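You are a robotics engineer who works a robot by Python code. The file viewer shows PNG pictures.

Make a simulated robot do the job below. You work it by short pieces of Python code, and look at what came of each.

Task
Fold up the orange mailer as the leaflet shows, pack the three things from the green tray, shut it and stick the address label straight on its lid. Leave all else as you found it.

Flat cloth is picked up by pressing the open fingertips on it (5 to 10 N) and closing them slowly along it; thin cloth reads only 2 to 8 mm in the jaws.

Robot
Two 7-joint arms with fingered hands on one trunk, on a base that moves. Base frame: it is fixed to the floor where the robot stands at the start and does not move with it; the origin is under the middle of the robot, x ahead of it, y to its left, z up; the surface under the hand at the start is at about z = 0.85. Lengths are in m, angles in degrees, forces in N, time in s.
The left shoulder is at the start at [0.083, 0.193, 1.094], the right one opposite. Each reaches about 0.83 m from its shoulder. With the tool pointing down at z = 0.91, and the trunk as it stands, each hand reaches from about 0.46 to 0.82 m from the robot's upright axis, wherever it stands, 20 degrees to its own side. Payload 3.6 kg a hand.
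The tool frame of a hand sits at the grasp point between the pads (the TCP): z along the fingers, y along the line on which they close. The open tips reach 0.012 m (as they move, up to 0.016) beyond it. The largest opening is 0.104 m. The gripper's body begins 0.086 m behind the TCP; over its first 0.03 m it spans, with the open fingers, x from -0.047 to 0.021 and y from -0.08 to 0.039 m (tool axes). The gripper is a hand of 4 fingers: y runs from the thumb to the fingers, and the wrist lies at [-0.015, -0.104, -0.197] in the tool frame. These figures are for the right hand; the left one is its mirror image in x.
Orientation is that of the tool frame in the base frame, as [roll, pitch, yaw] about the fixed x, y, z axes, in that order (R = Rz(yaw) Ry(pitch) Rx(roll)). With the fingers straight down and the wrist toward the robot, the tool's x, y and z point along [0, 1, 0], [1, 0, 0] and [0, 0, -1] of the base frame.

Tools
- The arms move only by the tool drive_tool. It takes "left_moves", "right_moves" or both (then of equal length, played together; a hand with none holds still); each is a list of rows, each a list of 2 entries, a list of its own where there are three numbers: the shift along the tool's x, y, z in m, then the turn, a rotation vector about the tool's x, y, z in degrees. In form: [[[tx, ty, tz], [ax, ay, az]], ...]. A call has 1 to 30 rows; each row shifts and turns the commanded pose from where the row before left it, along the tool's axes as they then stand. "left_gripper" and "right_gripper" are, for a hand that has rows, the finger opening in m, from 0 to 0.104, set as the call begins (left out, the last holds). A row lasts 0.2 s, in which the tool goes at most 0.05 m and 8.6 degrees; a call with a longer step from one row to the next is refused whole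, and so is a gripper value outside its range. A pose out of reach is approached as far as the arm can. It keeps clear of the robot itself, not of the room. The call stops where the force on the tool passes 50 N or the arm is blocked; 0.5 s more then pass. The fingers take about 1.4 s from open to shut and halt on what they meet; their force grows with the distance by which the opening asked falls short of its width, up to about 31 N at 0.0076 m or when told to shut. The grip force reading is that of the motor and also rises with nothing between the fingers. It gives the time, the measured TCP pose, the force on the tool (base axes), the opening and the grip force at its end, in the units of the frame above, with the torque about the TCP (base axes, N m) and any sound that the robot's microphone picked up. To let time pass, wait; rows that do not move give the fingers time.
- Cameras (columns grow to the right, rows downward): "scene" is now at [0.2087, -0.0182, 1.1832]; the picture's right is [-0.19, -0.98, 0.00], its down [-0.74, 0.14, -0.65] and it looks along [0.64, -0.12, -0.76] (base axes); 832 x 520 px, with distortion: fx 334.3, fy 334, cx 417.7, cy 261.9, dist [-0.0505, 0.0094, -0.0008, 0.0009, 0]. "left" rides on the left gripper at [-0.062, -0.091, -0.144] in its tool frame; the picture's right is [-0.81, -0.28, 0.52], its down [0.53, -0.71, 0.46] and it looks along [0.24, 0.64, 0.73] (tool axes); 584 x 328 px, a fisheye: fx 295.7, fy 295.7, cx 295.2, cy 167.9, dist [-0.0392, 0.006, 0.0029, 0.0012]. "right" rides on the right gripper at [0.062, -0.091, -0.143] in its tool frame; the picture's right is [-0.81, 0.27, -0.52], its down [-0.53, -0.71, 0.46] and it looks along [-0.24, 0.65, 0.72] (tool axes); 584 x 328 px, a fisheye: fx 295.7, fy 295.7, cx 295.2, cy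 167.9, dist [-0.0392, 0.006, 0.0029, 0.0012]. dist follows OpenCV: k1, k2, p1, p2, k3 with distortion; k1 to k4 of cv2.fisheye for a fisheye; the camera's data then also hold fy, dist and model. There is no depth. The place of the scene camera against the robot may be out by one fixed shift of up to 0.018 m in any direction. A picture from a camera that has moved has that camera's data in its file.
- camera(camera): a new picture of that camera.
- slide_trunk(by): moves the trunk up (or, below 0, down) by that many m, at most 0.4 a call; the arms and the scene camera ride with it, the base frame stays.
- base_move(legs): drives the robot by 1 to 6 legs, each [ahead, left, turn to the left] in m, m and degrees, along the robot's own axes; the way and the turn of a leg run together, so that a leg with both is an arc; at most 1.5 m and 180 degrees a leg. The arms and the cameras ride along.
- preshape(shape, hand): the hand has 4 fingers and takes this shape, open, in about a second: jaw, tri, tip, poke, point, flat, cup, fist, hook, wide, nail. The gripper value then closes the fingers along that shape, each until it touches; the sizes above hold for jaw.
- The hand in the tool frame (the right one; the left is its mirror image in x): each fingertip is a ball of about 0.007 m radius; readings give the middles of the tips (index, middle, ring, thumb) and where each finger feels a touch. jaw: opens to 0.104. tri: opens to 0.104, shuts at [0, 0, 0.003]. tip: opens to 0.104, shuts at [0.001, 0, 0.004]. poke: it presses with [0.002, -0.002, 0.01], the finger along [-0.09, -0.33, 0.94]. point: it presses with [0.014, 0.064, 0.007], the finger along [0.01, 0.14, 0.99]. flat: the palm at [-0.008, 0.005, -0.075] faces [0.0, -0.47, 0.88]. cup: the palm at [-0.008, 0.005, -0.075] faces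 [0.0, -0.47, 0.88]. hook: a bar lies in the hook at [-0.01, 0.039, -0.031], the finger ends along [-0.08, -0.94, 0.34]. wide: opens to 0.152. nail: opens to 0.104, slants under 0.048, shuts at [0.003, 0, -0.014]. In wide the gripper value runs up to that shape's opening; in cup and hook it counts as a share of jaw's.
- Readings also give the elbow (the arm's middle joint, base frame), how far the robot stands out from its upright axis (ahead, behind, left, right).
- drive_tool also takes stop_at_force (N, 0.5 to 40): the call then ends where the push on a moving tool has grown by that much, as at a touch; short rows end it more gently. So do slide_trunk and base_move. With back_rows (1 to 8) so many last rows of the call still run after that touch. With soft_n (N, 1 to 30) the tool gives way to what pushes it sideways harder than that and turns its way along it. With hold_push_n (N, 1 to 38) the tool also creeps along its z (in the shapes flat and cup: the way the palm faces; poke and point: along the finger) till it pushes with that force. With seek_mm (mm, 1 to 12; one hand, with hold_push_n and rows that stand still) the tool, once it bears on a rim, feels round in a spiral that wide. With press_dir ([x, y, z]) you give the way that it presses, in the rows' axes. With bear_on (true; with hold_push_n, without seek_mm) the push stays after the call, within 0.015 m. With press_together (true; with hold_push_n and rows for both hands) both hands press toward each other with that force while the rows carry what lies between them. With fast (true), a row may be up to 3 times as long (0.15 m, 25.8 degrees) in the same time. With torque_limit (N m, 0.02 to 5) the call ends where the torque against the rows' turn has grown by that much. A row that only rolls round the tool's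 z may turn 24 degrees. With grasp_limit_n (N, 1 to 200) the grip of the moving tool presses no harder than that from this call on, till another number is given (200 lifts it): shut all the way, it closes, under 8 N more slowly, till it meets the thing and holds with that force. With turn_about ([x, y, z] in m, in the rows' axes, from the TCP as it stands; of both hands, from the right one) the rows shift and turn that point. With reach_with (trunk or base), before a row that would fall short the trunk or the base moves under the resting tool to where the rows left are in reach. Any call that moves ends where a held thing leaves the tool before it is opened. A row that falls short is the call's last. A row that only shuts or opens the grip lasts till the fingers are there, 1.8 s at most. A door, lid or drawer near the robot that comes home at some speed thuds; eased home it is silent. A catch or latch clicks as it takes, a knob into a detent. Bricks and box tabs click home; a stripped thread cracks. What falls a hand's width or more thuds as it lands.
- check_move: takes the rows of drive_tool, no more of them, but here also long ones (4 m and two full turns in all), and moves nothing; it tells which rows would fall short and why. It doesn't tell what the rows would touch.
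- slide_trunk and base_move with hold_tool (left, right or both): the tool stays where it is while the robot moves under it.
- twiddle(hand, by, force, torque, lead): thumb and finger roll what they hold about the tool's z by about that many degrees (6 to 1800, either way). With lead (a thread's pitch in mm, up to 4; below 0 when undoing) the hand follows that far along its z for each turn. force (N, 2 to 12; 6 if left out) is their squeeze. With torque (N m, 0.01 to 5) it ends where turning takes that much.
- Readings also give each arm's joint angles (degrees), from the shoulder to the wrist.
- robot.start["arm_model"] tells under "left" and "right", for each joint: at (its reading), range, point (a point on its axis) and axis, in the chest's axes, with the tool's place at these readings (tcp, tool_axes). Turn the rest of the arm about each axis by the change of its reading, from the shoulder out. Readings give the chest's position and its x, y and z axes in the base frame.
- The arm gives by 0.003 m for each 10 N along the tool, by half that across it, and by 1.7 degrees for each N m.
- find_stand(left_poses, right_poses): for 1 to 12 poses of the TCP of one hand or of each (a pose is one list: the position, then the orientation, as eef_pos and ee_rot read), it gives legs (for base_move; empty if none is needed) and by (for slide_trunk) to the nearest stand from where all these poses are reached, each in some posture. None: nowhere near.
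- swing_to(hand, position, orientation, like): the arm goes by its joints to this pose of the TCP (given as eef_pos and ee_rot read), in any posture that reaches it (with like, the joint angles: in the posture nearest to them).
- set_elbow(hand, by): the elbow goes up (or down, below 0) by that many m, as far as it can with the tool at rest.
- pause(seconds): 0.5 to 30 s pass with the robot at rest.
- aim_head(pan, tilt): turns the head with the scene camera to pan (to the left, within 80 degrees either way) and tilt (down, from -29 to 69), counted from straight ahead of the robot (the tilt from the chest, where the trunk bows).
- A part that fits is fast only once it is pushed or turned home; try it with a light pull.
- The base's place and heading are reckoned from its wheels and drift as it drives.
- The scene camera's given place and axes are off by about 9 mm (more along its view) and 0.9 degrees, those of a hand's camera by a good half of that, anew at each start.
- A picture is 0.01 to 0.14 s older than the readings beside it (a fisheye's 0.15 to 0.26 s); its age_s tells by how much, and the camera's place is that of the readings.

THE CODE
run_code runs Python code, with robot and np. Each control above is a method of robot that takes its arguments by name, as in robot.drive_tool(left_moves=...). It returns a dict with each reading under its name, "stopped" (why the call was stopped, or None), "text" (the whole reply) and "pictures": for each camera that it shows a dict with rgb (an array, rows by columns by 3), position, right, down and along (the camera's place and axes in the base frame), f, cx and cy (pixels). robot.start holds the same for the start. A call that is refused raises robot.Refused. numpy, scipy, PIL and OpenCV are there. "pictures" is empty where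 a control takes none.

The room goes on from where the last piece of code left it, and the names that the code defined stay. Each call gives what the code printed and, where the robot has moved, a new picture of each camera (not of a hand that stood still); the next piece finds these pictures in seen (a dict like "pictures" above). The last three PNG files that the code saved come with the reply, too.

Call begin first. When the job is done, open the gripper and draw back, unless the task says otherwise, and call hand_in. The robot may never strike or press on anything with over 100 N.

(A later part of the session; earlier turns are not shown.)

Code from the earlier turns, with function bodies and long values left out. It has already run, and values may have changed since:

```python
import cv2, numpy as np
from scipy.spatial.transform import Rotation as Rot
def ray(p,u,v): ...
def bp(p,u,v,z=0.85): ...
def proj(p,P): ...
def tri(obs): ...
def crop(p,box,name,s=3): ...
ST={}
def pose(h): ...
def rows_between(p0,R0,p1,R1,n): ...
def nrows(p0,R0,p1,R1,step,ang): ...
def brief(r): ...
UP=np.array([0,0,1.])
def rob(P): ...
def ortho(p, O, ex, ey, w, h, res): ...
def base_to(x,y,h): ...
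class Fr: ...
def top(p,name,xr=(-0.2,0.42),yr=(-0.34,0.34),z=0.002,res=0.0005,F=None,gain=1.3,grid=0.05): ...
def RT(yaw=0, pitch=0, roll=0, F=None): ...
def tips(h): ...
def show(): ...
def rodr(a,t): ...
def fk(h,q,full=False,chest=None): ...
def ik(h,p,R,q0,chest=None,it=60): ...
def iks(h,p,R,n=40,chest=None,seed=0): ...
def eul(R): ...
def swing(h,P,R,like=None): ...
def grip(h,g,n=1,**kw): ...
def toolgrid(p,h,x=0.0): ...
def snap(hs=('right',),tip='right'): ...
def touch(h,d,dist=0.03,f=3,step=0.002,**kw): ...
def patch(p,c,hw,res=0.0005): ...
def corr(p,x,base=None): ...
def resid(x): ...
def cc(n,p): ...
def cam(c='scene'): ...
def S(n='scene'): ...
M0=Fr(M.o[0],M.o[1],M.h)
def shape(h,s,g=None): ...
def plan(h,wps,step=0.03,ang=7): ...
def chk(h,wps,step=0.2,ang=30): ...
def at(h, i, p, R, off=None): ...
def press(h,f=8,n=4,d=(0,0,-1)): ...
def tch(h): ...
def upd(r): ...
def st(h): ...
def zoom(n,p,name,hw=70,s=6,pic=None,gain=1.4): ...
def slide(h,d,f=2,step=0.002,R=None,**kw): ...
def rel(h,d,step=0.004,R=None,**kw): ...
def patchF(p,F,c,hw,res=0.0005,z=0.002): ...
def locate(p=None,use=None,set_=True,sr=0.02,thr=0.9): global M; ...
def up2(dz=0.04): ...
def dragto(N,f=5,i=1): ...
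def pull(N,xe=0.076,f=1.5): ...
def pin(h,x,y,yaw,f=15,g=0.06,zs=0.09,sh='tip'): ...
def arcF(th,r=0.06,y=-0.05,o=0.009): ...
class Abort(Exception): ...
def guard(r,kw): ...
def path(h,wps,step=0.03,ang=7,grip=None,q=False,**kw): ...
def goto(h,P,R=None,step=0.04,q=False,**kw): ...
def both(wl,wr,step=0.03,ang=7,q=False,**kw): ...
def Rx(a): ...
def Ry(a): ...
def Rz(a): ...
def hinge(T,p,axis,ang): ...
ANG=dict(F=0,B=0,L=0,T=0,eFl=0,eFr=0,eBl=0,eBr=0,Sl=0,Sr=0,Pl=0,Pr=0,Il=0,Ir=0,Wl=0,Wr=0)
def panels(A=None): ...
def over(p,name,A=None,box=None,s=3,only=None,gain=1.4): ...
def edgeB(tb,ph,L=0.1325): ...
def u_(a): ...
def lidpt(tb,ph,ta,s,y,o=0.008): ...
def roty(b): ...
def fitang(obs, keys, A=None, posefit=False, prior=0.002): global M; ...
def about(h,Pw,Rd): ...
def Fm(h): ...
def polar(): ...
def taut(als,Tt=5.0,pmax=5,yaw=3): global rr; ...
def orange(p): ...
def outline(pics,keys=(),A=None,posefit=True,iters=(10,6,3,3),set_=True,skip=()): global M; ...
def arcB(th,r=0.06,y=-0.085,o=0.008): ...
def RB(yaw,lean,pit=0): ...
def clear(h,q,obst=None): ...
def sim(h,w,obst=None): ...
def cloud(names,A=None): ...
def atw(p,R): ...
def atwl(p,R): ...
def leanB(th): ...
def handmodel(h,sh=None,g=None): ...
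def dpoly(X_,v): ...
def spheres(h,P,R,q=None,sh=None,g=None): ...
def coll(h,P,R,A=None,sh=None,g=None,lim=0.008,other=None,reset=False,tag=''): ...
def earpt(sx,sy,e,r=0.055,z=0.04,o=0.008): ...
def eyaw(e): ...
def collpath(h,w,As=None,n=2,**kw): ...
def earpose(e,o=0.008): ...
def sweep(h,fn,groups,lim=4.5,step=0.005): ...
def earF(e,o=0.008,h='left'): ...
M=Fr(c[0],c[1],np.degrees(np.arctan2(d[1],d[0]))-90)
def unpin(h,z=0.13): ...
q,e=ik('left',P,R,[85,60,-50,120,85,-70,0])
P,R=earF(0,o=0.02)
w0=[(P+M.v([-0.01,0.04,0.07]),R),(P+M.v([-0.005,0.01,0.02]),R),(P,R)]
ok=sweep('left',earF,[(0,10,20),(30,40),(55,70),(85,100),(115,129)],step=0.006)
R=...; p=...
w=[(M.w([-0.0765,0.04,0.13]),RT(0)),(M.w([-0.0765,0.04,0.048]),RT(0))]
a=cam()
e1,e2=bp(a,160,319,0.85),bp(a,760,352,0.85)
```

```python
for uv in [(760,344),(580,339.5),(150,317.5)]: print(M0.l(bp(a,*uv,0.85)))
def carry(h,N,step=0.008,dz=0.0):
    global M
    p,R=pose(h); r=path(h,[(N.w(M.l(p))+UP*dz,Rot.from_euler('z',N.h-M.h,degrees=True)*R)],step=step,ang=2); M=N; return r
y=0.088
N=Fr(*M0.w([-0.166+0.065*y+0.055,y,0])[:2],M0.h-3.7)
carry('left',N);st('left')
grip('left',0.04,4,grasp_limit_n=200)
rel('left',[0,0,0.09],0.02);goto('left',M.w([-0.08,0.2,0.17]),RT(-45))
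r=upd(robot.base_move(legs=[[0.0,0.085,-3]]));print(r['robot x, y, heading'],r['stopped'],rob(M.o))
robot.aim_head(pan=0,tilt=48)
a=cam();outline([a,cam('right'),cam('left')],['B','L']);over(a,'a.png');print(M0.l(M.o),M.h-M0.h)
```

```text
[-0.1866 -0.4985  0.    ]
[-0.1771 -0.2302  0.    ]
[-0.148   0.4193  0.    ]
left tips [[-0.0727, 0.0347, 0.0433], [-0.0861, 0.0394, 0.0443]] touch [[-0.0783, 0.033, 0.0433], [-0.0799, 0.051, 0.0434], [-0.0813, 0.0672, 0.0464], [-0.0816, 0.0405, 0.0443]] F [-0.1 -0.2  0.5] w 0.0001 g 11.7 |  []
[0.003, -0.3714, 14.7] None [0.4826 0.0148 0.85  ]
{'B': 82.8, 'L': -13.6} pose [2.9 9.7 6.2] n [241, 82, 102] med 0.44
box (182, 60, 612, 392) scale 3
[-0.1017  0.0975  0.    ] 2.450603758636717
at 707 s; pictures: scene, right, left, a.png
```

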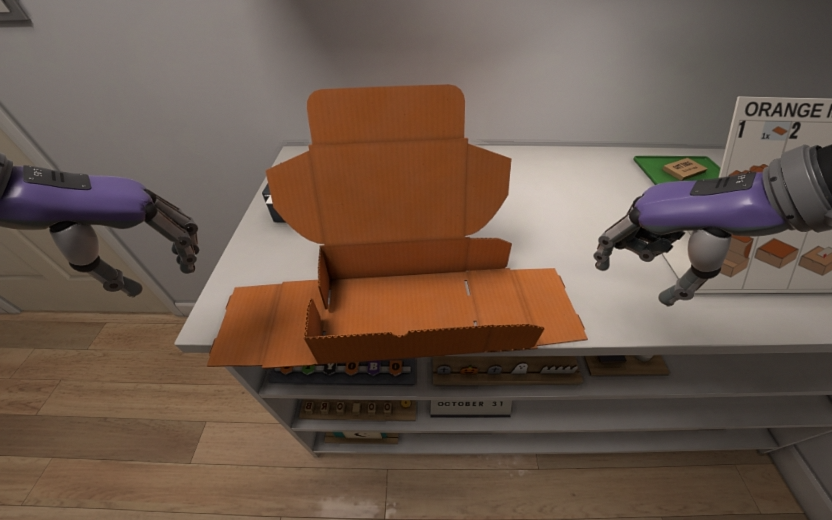

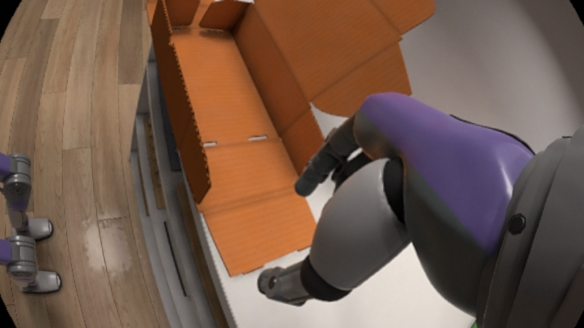

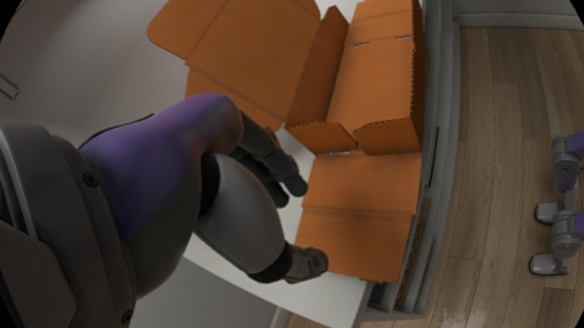

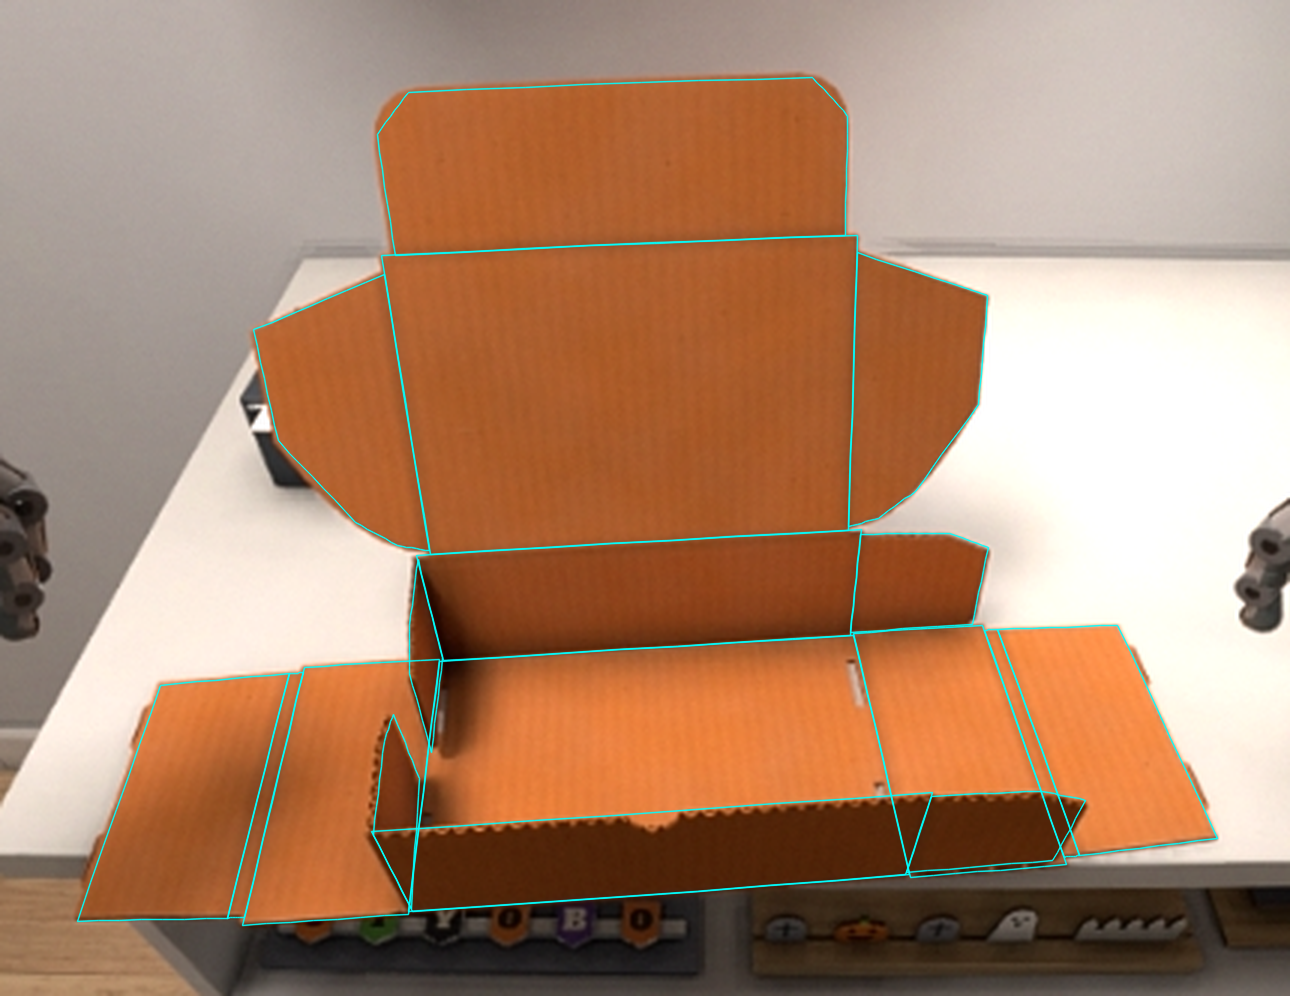

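```python
pin('left',0.0,0.012,-85,f=22,zs=0.14,g=0.056)
shape('right','point')
def earB(e,o=0.008,h='right'):
    s=1 if h=='left' else -1
    return at(h,0,earpt(1,s,e,r=0.06,z=0.0135,o=o),RB(-s*np.interp(e,[0,70,122],[80,80,80]),np.interp(e,[0,30,70,122],[18,13,2,-10]),np.interp(e,[0,90],[4,8])))
P,R=earB(0,o=0.018)
w0=[(P+M.v([-0.02,-0.05,0.10]),R),(P+M.v([0.004,-0.02,0.035]),R),(P,R)]
collpath('right',w0)
for e in (5,30,70,110,130): coll('right',*earB(e),dict(eBr=e,B=88),tag=e)
chk('right',w0+[earB(e) for e in (30,70,110,130)])
```

```text
left tips [[0.0028, -0.0248, 0.0106], [-0.0043, 0.046, 0.0105]] touch [[-0.0008, -0.0273, 0.0023], None, None, [-0.0087, 0.05, 0.0025]] F [-1.7  1.5 17.8] w 0.0557 g 0.0 |  []
0:0.5 ikerr 0.000 lim j6 41 | 
0:1.0 ikerr 0.018 lim j4 6 | 
1:0.5 ikerr 0.021 lim j6 17 | 
1:1.0 ikerr 0.029 lim j4 10 | 
2:0.5 ikerr 0.029 lim j4 14 | 
2:1.0 ikerr 0.028 lim j4 10 | table:index2 5
5 ikerr 0.015 lim j4 0 | eBr:index 4,index2 -0 ; Sr:index2 3 ; table:index2 5
30 ikerr 0.014 lim j4 0 | eBr:index 6,index2 1 ; Sr:index2 3 ; table:index2 5
70 ikerr 0.067 lim j4 0 | eBr:index 7,index2 3 ; Sr:index2 3 ; table:index2 5
110 ikerr 0.100 lim j4 0 | base:index2 3 ; eBr:index2 3 ; table:index2 5
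130 ikerr 0.103 lim j4 0 | base:index2 3 ; eBr:index2 2 ; table:index2 5
right hand would fall short: row 2, 3, 4 (row 2: the arm is stretched; short by 0.01 m and 2.0 degrees; another posture of the arm reaches the last pose; with reach_with the robot looks for a place from which the rows are in reach)
right fingertips at the last pose, as now bent (base frame): [[0.52, -0.297, 0.864], [0.548, -0.374, 0.908], [0.563, -0.375, 0.914], [0.518, -0.334, 0.883]]
at 716 s; pictures: scene, right, left
```

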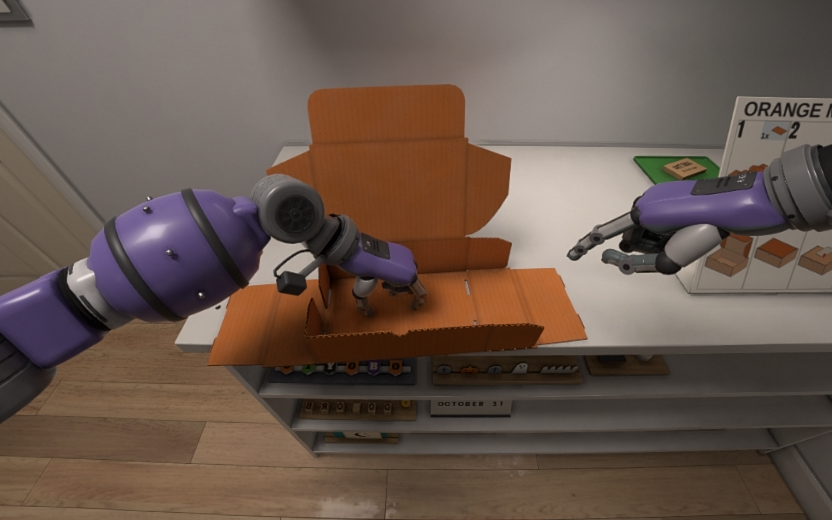

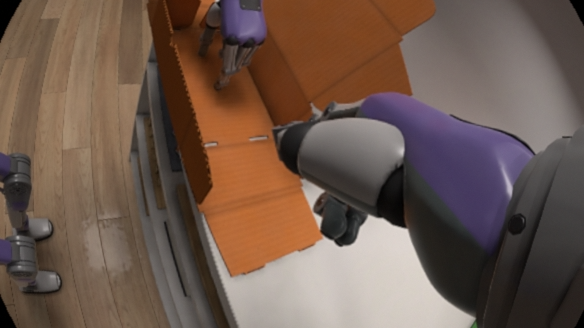

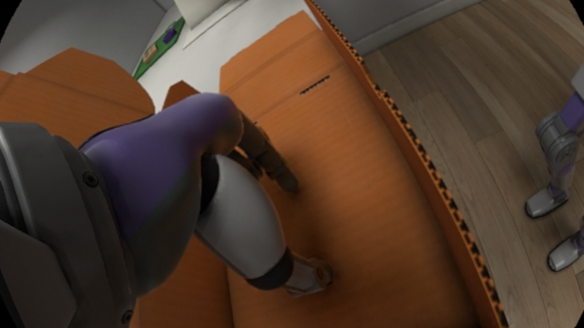

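```python
def shape(h,s,g=None):
    if ST[h+'_shape']!=s: upd(robot.preshape(shape=s,hand=h)); upd(robot.pause(seconds=0.8))
    if g is not None: grip(h,g,3)
upd(robot.pause(seconds=0.6));print(ST['right_fingertips'])
eF=lambda e,o=0.008:earF(e,o,'right')
P,R=eF(0,o=0.02)
w0=[(P+M.v([-0.01,-0.05,0.11]),R),(P+M.v([-0.005,-0.01,0.02]),R),(P,R)]
collpath('right',w0)
for e in (5,30,70,110,130): coll('right',*eF(e),dict(eFr=e),tag=e)
chk('right',w0+[eF(e) for e in (30,70,110,130)])
```

```text
[[0.0141, 0.0619, 0.0004], [-0.0101, -0.0073, -0.057], [-0.0249, -0.0087, -0.0635], [0.0185, 0.0317, -0.0268]]
0:0.5 ikerr 0.000 lim j4 19 | 
0:1.0 ikerr 0.000 lim j4 22 | 
1:0.5 ikerr 0.000 lim j4 23 | 
1:1.0 ikerr 0.000 lim j4 24 | 
2:0.5 ikerr 0.000 lim j4 25 | 
2:1.0 ikerr 0.000 lim j4 26 | 
5 ikerr 0.000 lim j4 30 | eFr:index 6,index2 -0 ; Sr:index2 6 ; table:index2 8
30 ikerr 0.000 lim j4 39 | eFr:index 5,index2 -1 ; Sr:index2 6 ; table:index2 8
70 ikerr 0.000 lim j5 48 | eFr:index 4,index2 -1 ; Sr:index2 6 ; table:index2 8
110 ikerr 0.000 lim j5 48 | base:index2 6 ; eFr:index 5,index2 -0 ; table:index2 8
130 ikerr 0.000 lim j5 49 | base:index2 6 ; eFr:index 5,index2 0 ; table:index2 8
every row is in reach
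right fingertips at the last pose, as now bent (base frame): [[0.471, -0.312, 0.865], [0.516, -0.379, 0.911], [0.531, -0.378, 0.915], [0.477, -0.346, 0.888]]
at 717 s; pictures: scene, right, left
```

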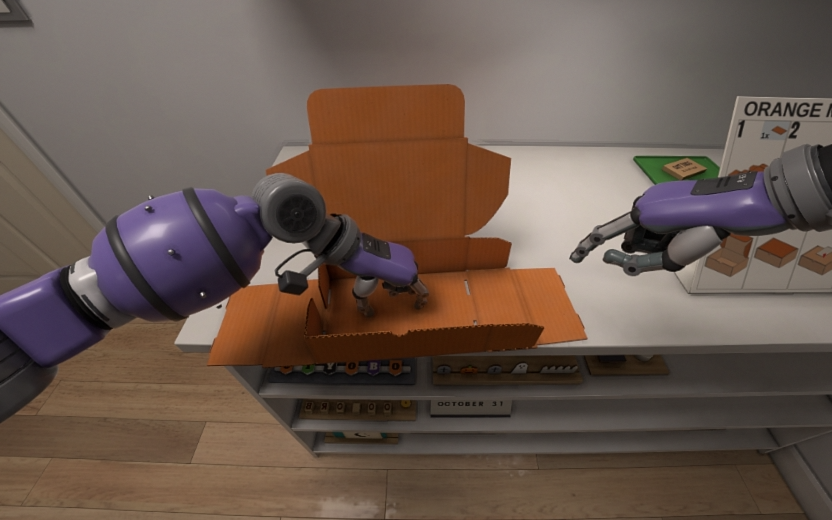

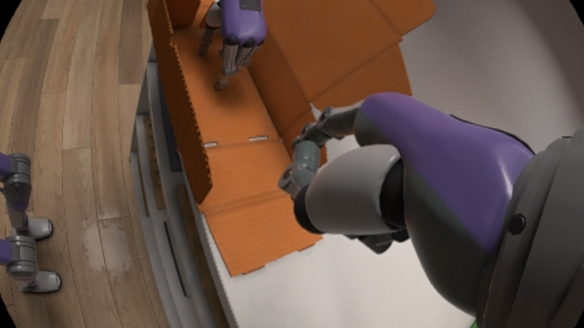

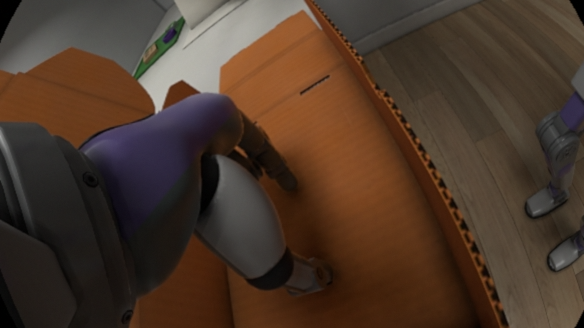

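```python
outline([cam(),cam('right')],['B','L'])
P,R=eF(0,o=0.02)
w0=[(P+M.v([-0.01,-0.05,0.11]),R),(P+M.v([-0.005,-0.01,0.02]),R),(P,R)]
path('right',w0[:2],step=0.02);path('right',w0[2:],step=0.005,stop_at_force=3);st('right')
if ST['stopped']: raise Abort('touch')
ok=sweep('right',eF,[(0,10,20),(30,40),(55,70),(85,100),(115,131)],step=0.006)
if not ok: raise Abort('force')
path('right',[eF(e) for e in (115,100,88,75)],step=0.008)
p,R=pose('right');path('right',[(p+M.v([0,-0.03,0.02]),R),(p+M.v([0,-0.08,0.1]),R)])
ANG['eFr']=89
unpin('left',0.14)
r=upd(robot.base_move(legs=[[0.075,0.0,0]]));print(r['robot x, y, heading'],r['stopped'],rob(M.o))
robot.aim_head(pan=0,tilt=54)
a=cam();outline([a,cam('right')],['B','L']);over(a,'a.png')
pin('left',0.0,0.012,-85,f=22,zs=0.13,g=0.056)
P,R=earB(0,o=0.018)
w0=[(P+M.v([-0.02,-0.05,0.10]),R),(P+M.v([0.004,-0.02,0.035]),R),(P,R)]
collpath('right',w0)
for e in (5,30,70,110,130): coll('right',*earB(e),dict(eBr=e,B=88),tag=e)
chk('right',w0+[earB(e) for e in (30,70,110,130)])
```

```text
{'B': 82.6, 'L': -13.4} pose [-0.6  0.2 -0. ] n [199, 79] med 0.33
Traceback (most recent call last):
  File "code97", line 5, in <module>
    path('right',w0[:2],step=0.02);path('right',w0[2:],step=0.005,stop_at_force=3);st('right')
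    ~~~~^^^^^^^^^^^^^^^^^^^^^^^^^^
  File "code38", line 14, in path
    r=upd(robot.drive_tool(**a,**kw)); guard(r,kw)
                                       ~~~~~^^^^^^
  File "code38", line 6, in guard
    if r['stopped'] and not any(k in kw for k in ('stop_at_force','torque_limit')): raise Abort(r['stopped'])
                                                                                    ^^^^^^^^^^^^^^^^^^^^^^^^^
Abort: stopped in row 4 (left hand): the held thing left the tool; the commanded pose is now the measured one
at 718 s; pictures: scene, right, left
```

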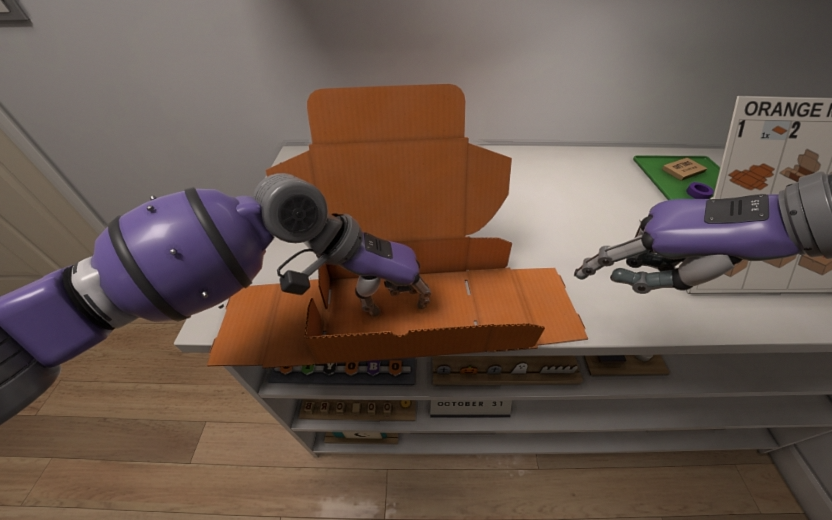

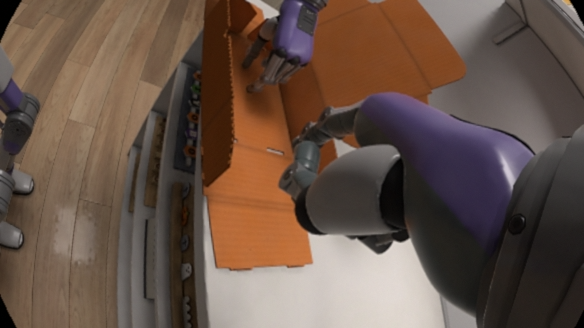

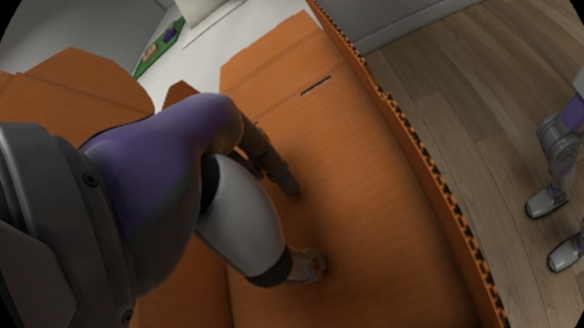

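```python
st('left');press('left',20);st('left')
path('right',w0[:2],step=0.02);path('right',w0[2:],step=0.005,stop_at_force=3);st('right')
if ST['stopped']: raise Abort('touch')
ok=sweep('right',eF,[(0,10,20),(30,40),(55,70),(85,100),(115,131)],step=0.006)
if not ok: raise Abort('force')
path('right',[eF(e) for e in (115,100,88,75)],step=0.008)
p,R=pose('right');path('right',[(p+M.v([0,-0.03,0.02]),R),(p+M.v([0,-0.08,0.1]),R)])
ANG['eFr']=89
unpin('left',0.14)
r=upd(robot.base_move(legs=[[0.075,0.0,0]]));print(r['robot x, y, heading'],r['stopped'],rob(M.o))
robot.aim_head(pan=0,tilt=54)
a=cam();outline([a,cam('right')],['B','L']);over(a,'a.png')
pin('left',0.0,0.012,-85,f=20,zs=0.13,g=0.056)
P,R=earB(0,o=0.018)
w0=[(P+M.v([-0.02,-0.05,0.10]),R),(P+M.v([0.004,-0.02,0.035]),R),(P,R)]
collpath('right',w0)
for e in (5,30,70,110,130): coll('right',*earB(e),dict(eBr=e,B=88),tag=e)
chk('right',w0+[earB(e) for e in (30,70,110,130)])
```

```text
left tips [[0.0065, -0.035, 0.0095], [-0.0019, 0.0378, 0.011]] touch [None, None, None, [-0.0056, 0.0401, 0.0016]] F [ 0.7 -8.7 20. ] w 0.0598 g 0.0 | stopped in row 4 (left hand): the held thing left the tool;  []
left tips [[0.0049, -0.0301, 0.011], [-0.0031, 0.0513, 0.0107]] touch [[0.0018, -0.0324, 0.0022], None, None, [-0.0056, 0.0567, 0.0025]] F [ 0.4 -6.2 20.5] w 0.0649 g 0.1 |  []
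right tips [[-0.099, -0.1749, 0.0137], [-0.1182, -0.2056, 0.0325]] touch [None, None, None, None] F [0.8 0.9 0.3] w 0.0959 g 0.1 |  []
20 right tips [[-0.0623, -0.176, 0.0145], [-0.0799, -0.2083, 0.0338]] touch [[-0.0567, -0.1702, 0.0117], None, None, None] F [-1.  -0.2 -0.2] w 0.0001 g 0.1 |  []
40 right tips [[-0.0441, -0.1677, 0.0132], [-0.0586, -0.2009, 0.0335]] touch [[-0.0386, -0.1622, 0.01], None, None, None] F [-0.8 -0.7 -0.1] w 0.0001 g 0.0 |  []
70 right tips [[-0.0229, -0.1467, 0.0119], [-0.032, -0.1805, 0.0345]] touch [[-0.0181, -0.1401, 0.0084], None, None, None] F [-0.4 -0.7  0.1] w 0.096 g 0.1 |  []
100 right tips [[-0.0159, -0.1139, 0.0142], [-0.0232, -0.1487, 0.0368]] touch [[-0.0203, -0.1072, 0.0103], None, None, None] F [ 0.2 -0.8 -0.3] w 0.0 g 0.0 |  []
131 right tips [[-0.0251, -0.0825, 0.0133], [-0.031, -0.1174, 0.0361]] touch [[-0.0298, -0.077, 0.01], None, None, None] F [ 0.6 -1.  -0.3] w 0.0 g 0.0 |  []
[0.0736, -0.3533, 14.6] None [0.4123 0.0258 0.85  ]
{'B': 82.5, 'L': -13.9} pose [ 1.2 -0.1 -0. ] n [227, 132] med 0.35
box (165, 27, 625, 398) scale 2
left tips [[0.0019, -0.0241, 0.0108], [-0.0047, 0.0468, 0.0113]] touch [[-0.0002, -0.027, 0.0025], None, None, [-0.0076, 0.0513, 0.0037]] F [-0.9  0.9 16.9] w 0.0555 g 0.0 |  []
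0:0.5 ikerr 0.000 lim j6 34 | 
0:1.0 ikerr 0.000 lim j6 25 | 
1:0.5 ikerr 0.000 lim j6 27 | 
1:1.0 ikerr 0.000 lim j6 29 | 
2:0.5 ikerr 0.000 lim j6 31 | 
2:1.0 ikerr 0.000 lim j6 33 | table:index2 7
5 ikerr 0.000 lim j6 36 | eBr:index 5,index2 1 ; Sr:index2 5 ; table:index2 7
30 ikerr 0.000 lim j6 44 | eBr:index 5,index2 1 ; Sr:index2 5 ; table:index2 7
70 ikerr 0.000 lim j4 49 | eBr:index 4,index2 -0 ; Sr:index2 5 ; table:index2 7
110 ikerr 0.000 lim j4 39 | base:index2 5 ; eBr:index 5,index2 -0 ; table:index2 7
130 ikerr 0.000 lim j4 38 | base:index2 5 ; eBr:index 6,index2 -1 ; table:index2 7
every row is in reach
right fingertips at the last pose, as now bent (base frame): [[0.518, -0.296, 0.865], [0.546, -0.37, 0.912], [0.56, -0.371, 0.921], [0.516, -0.332, 0.885]]
at 750 s; pictures: scene, right, left, a.png
```

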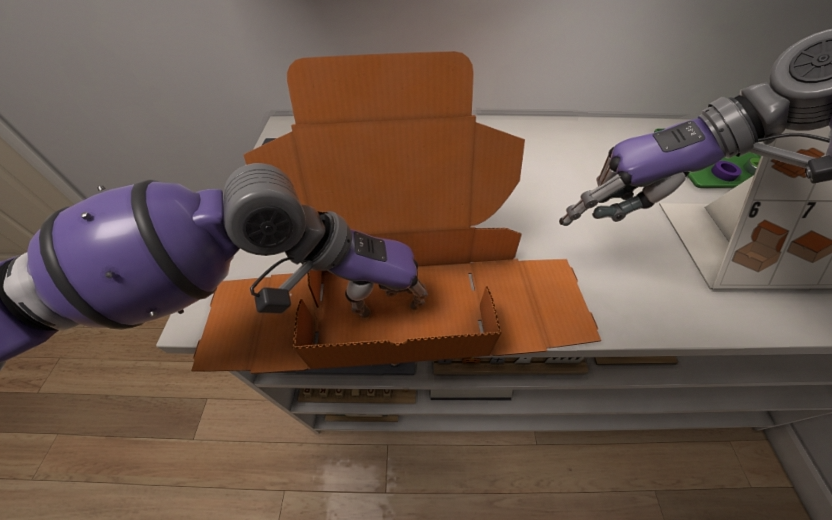

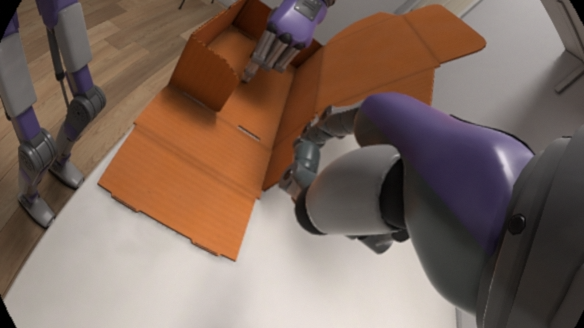

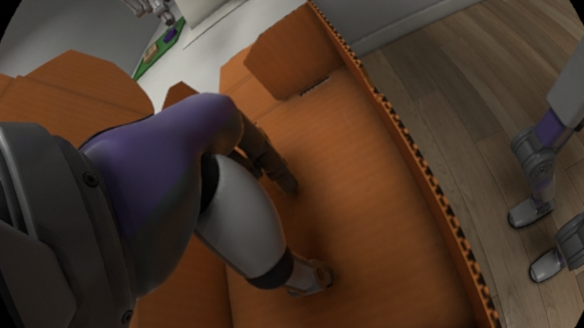

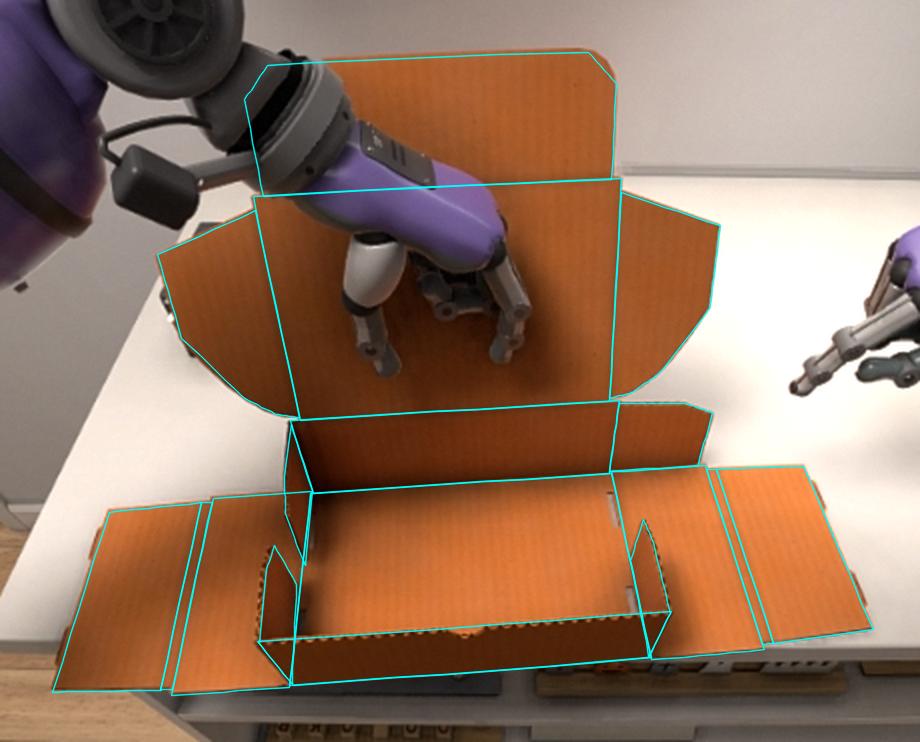

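```python
path('right',w0[:2],step=0.02);path('right',w0[2:],step=0.005,stop_at_force=3);st('right');print(clear('right',ST['right_joint angles']))
if ST['stopped']: raise Abort('touch')
ok=sweep('right',earB,[(0,10,20),(30,40),(55,70),(85,100),(115,130)],step=0.006)
if not ok: raise Abort('force')
path('right',[earB(e) for e in (115,100,88,75)],step=0.008)
p,R=pose('right');path('right',[(p+M.v([-0.005,-0.03,0.02]),R),(p+M.v([-0.02,-0.06,0.1]),R)])
ANG['eBr']=90
unpin('left',0.14);goto('left',M.w([-0.06,0.25,0.16]),RT(-60))
a=cam();outline([a,cam('right')],['B','L']);over(a,'a.png',only=['base','F','B','eFl','eFr','eBl','eBr','Sl','Sr'])
```

```text
right tips [[0.0935, -0.1768, 0.0137], [0.092, -0.2077, 0.0401]] touch [None, None, None, None] F [-0.3  0.2  0.3] w 0.0961 g 0.0 |  []
0.07189135028301359
20 right tips [[0.0654, -0.1759, 0.0142], [0.0621, -0.2073, 0.0399]] touch [[0.0604, -0.1715, 0.0113], None, None, None] F [ 1.3  0.1 -0.3] w 0.0961 g 0.0 |  []
40 right tips [[0.0434, -0.1678, 0.0113], [0.0381, -0.1994, 0.0363]] touch [[0.0395, -0.1624, 0.0072], None, None, None] F [ 0.4 -0.3 -0.3] w 0.0961 g 0.0 |  []
70 right tips [[0.024, -0.1452, 0.0137], [0.014, -0.1781, 0.0369]] touch [[0.0189, -0.1383, 0.0104], None, None, None] F [ 0.3 -0.3 -0.3] w 0.0961 g 0.1 |  []
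100 right tips [[0.0163, -0.1144, 0.0133], [0.0035, -0.1469, 0.0349]] touch [[0.0216, -0.1078, 0.0098], None, None, None] F [ 0.3 -1.1 -0.1] w 0.0961 g 0.1 |  []
130 right tips [[0.0238, -0.0841, 0.0131], [0.0103, -0.1176, 0.034]] touch [[0.0304, -0.0782, 0.0108], None, None, None] F [-0.5 -0.6  0.1] w 0.0001 g 0.0 |  []
{'B': 86.7, 'L': -13.0} pose [-0.1 -0.6  0.3] n [234, 216] med 0.52
box (226, 204, 571, 399) scale 4
at 772 s; pictures: scene, right, left, a.png
```

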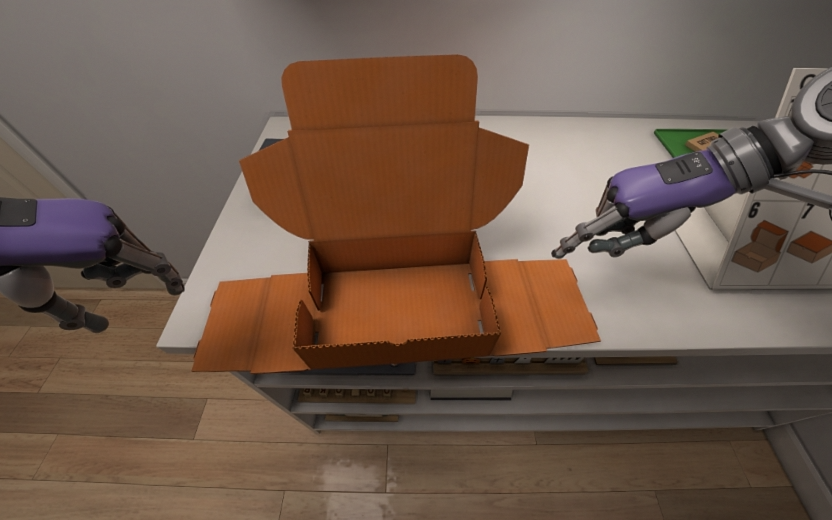

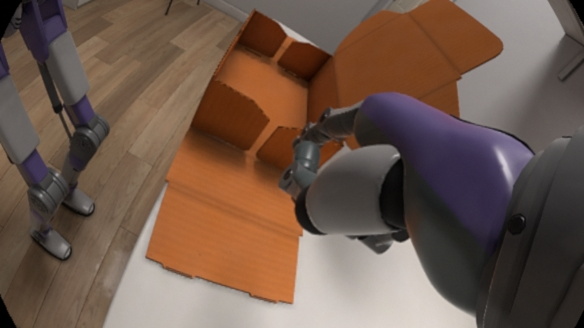

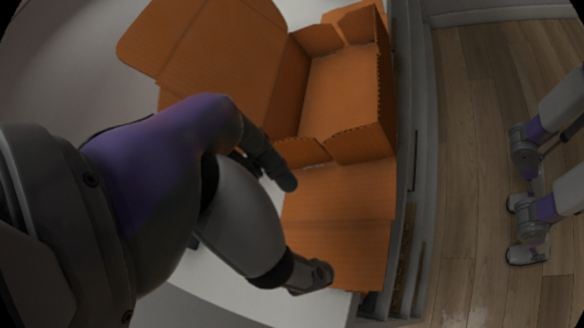

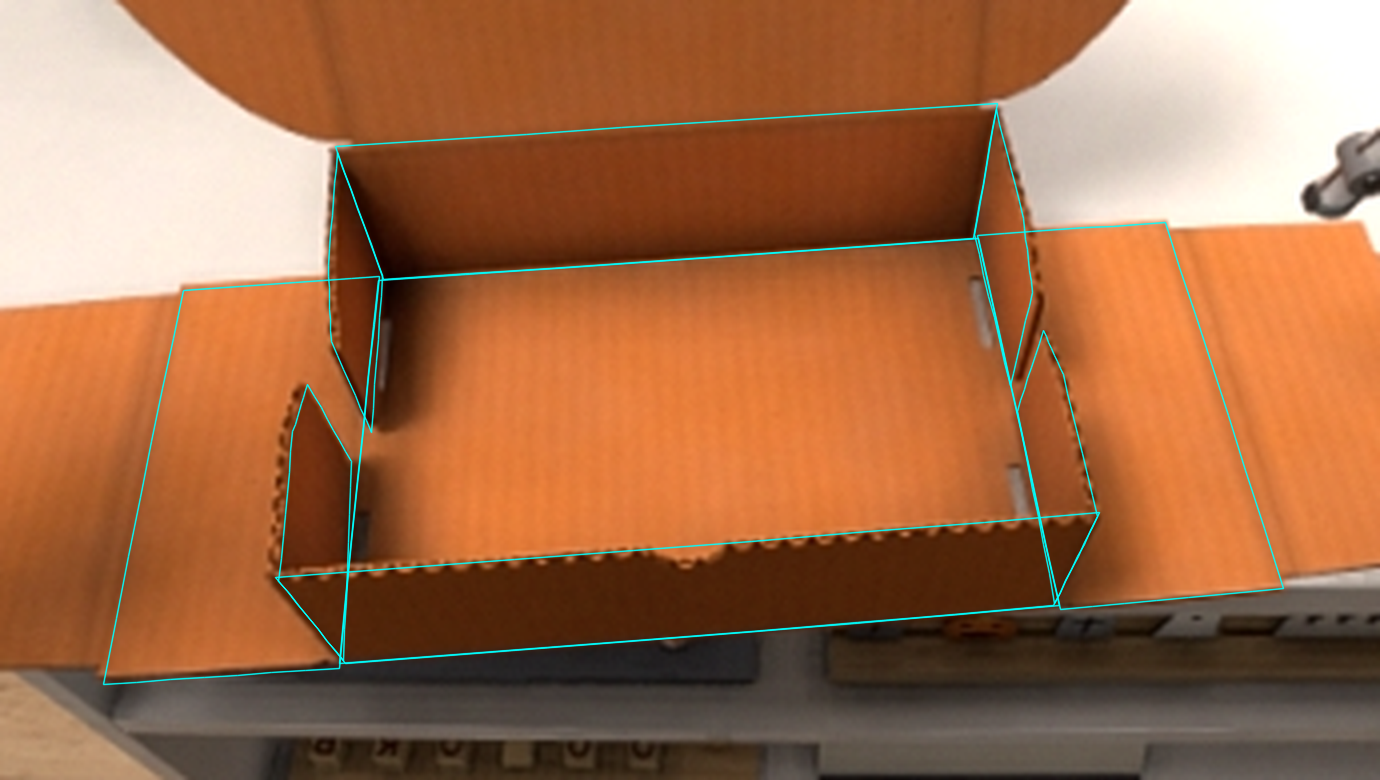

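```python
import inspect
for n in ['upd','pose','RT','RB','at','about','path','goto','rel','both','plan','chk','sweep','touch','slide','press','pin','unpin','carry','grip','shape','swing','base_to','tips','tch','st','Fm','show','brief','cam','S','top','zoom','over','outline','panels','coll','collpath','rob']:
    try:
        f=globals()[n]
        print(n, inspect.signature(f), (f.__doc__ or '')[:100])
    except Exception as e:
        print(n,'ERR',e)
print(ANG)
print(M.o,M.h)
show()
p=cam('scene')
from PIL import Image
Image.fromarray(p['rgb']).resize((1664,1040),Image.LANCZOS).save('s.png')
```

```text
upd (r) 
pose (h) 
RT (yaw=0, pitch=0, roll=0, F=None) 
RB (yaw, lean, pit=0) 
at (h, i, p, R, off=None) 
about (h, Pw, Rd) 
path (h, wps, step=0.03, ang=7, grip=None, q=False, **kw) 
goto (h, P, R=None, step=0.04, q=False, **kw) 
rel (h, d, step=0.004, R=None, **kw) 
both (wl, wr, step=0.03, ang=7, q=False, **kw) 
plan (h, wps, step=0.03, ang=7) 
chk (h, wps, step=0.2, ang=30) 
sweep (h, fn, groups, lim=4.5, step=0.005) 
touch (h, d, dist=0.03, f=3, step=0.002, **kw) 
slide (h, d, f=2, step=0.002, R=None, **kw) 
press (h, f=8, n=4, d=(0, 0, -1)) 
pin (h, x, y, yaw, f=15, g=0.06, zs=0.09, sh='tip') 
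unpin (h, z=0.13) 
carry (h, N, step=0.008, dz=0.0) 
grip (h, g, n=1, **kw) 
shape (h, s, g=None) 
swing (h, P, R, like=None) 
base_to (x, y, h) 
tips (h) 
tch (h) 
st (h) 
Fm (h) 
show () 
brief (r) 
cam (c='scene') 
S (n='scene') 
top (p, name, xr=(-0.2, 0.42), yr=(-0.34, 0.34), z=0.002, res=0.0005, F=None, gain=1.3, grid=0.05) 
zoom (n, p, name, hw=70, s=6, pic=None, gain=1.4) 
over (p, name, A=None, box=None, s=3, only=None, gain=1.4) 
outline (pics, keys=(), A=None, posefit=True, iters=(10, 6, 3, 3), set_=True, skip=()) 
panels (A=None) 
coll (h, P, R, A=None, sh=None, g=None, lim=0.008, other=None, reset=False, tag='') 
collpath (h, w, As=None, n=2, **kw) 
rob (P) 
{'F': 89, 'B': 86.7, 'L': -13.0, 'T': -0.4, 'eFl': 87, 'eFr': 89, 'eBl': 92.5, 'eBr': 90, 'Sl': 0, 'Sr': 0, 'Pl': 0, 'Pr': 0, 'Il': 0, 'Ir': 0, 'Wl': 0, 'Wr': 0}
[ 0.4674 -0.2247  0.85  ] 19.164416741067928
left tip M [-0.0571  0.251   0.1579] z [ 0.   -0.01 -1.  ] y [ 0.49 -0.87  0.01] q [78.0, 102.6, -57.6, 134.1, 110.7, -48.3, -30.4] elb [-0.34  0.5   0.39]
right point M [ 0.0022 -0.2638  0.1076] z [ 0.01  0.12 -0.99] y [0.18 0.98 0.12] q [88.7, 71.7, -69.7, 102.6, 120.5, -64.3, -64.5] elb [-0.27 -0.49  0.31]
at 772 s; pictures: s.png
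```

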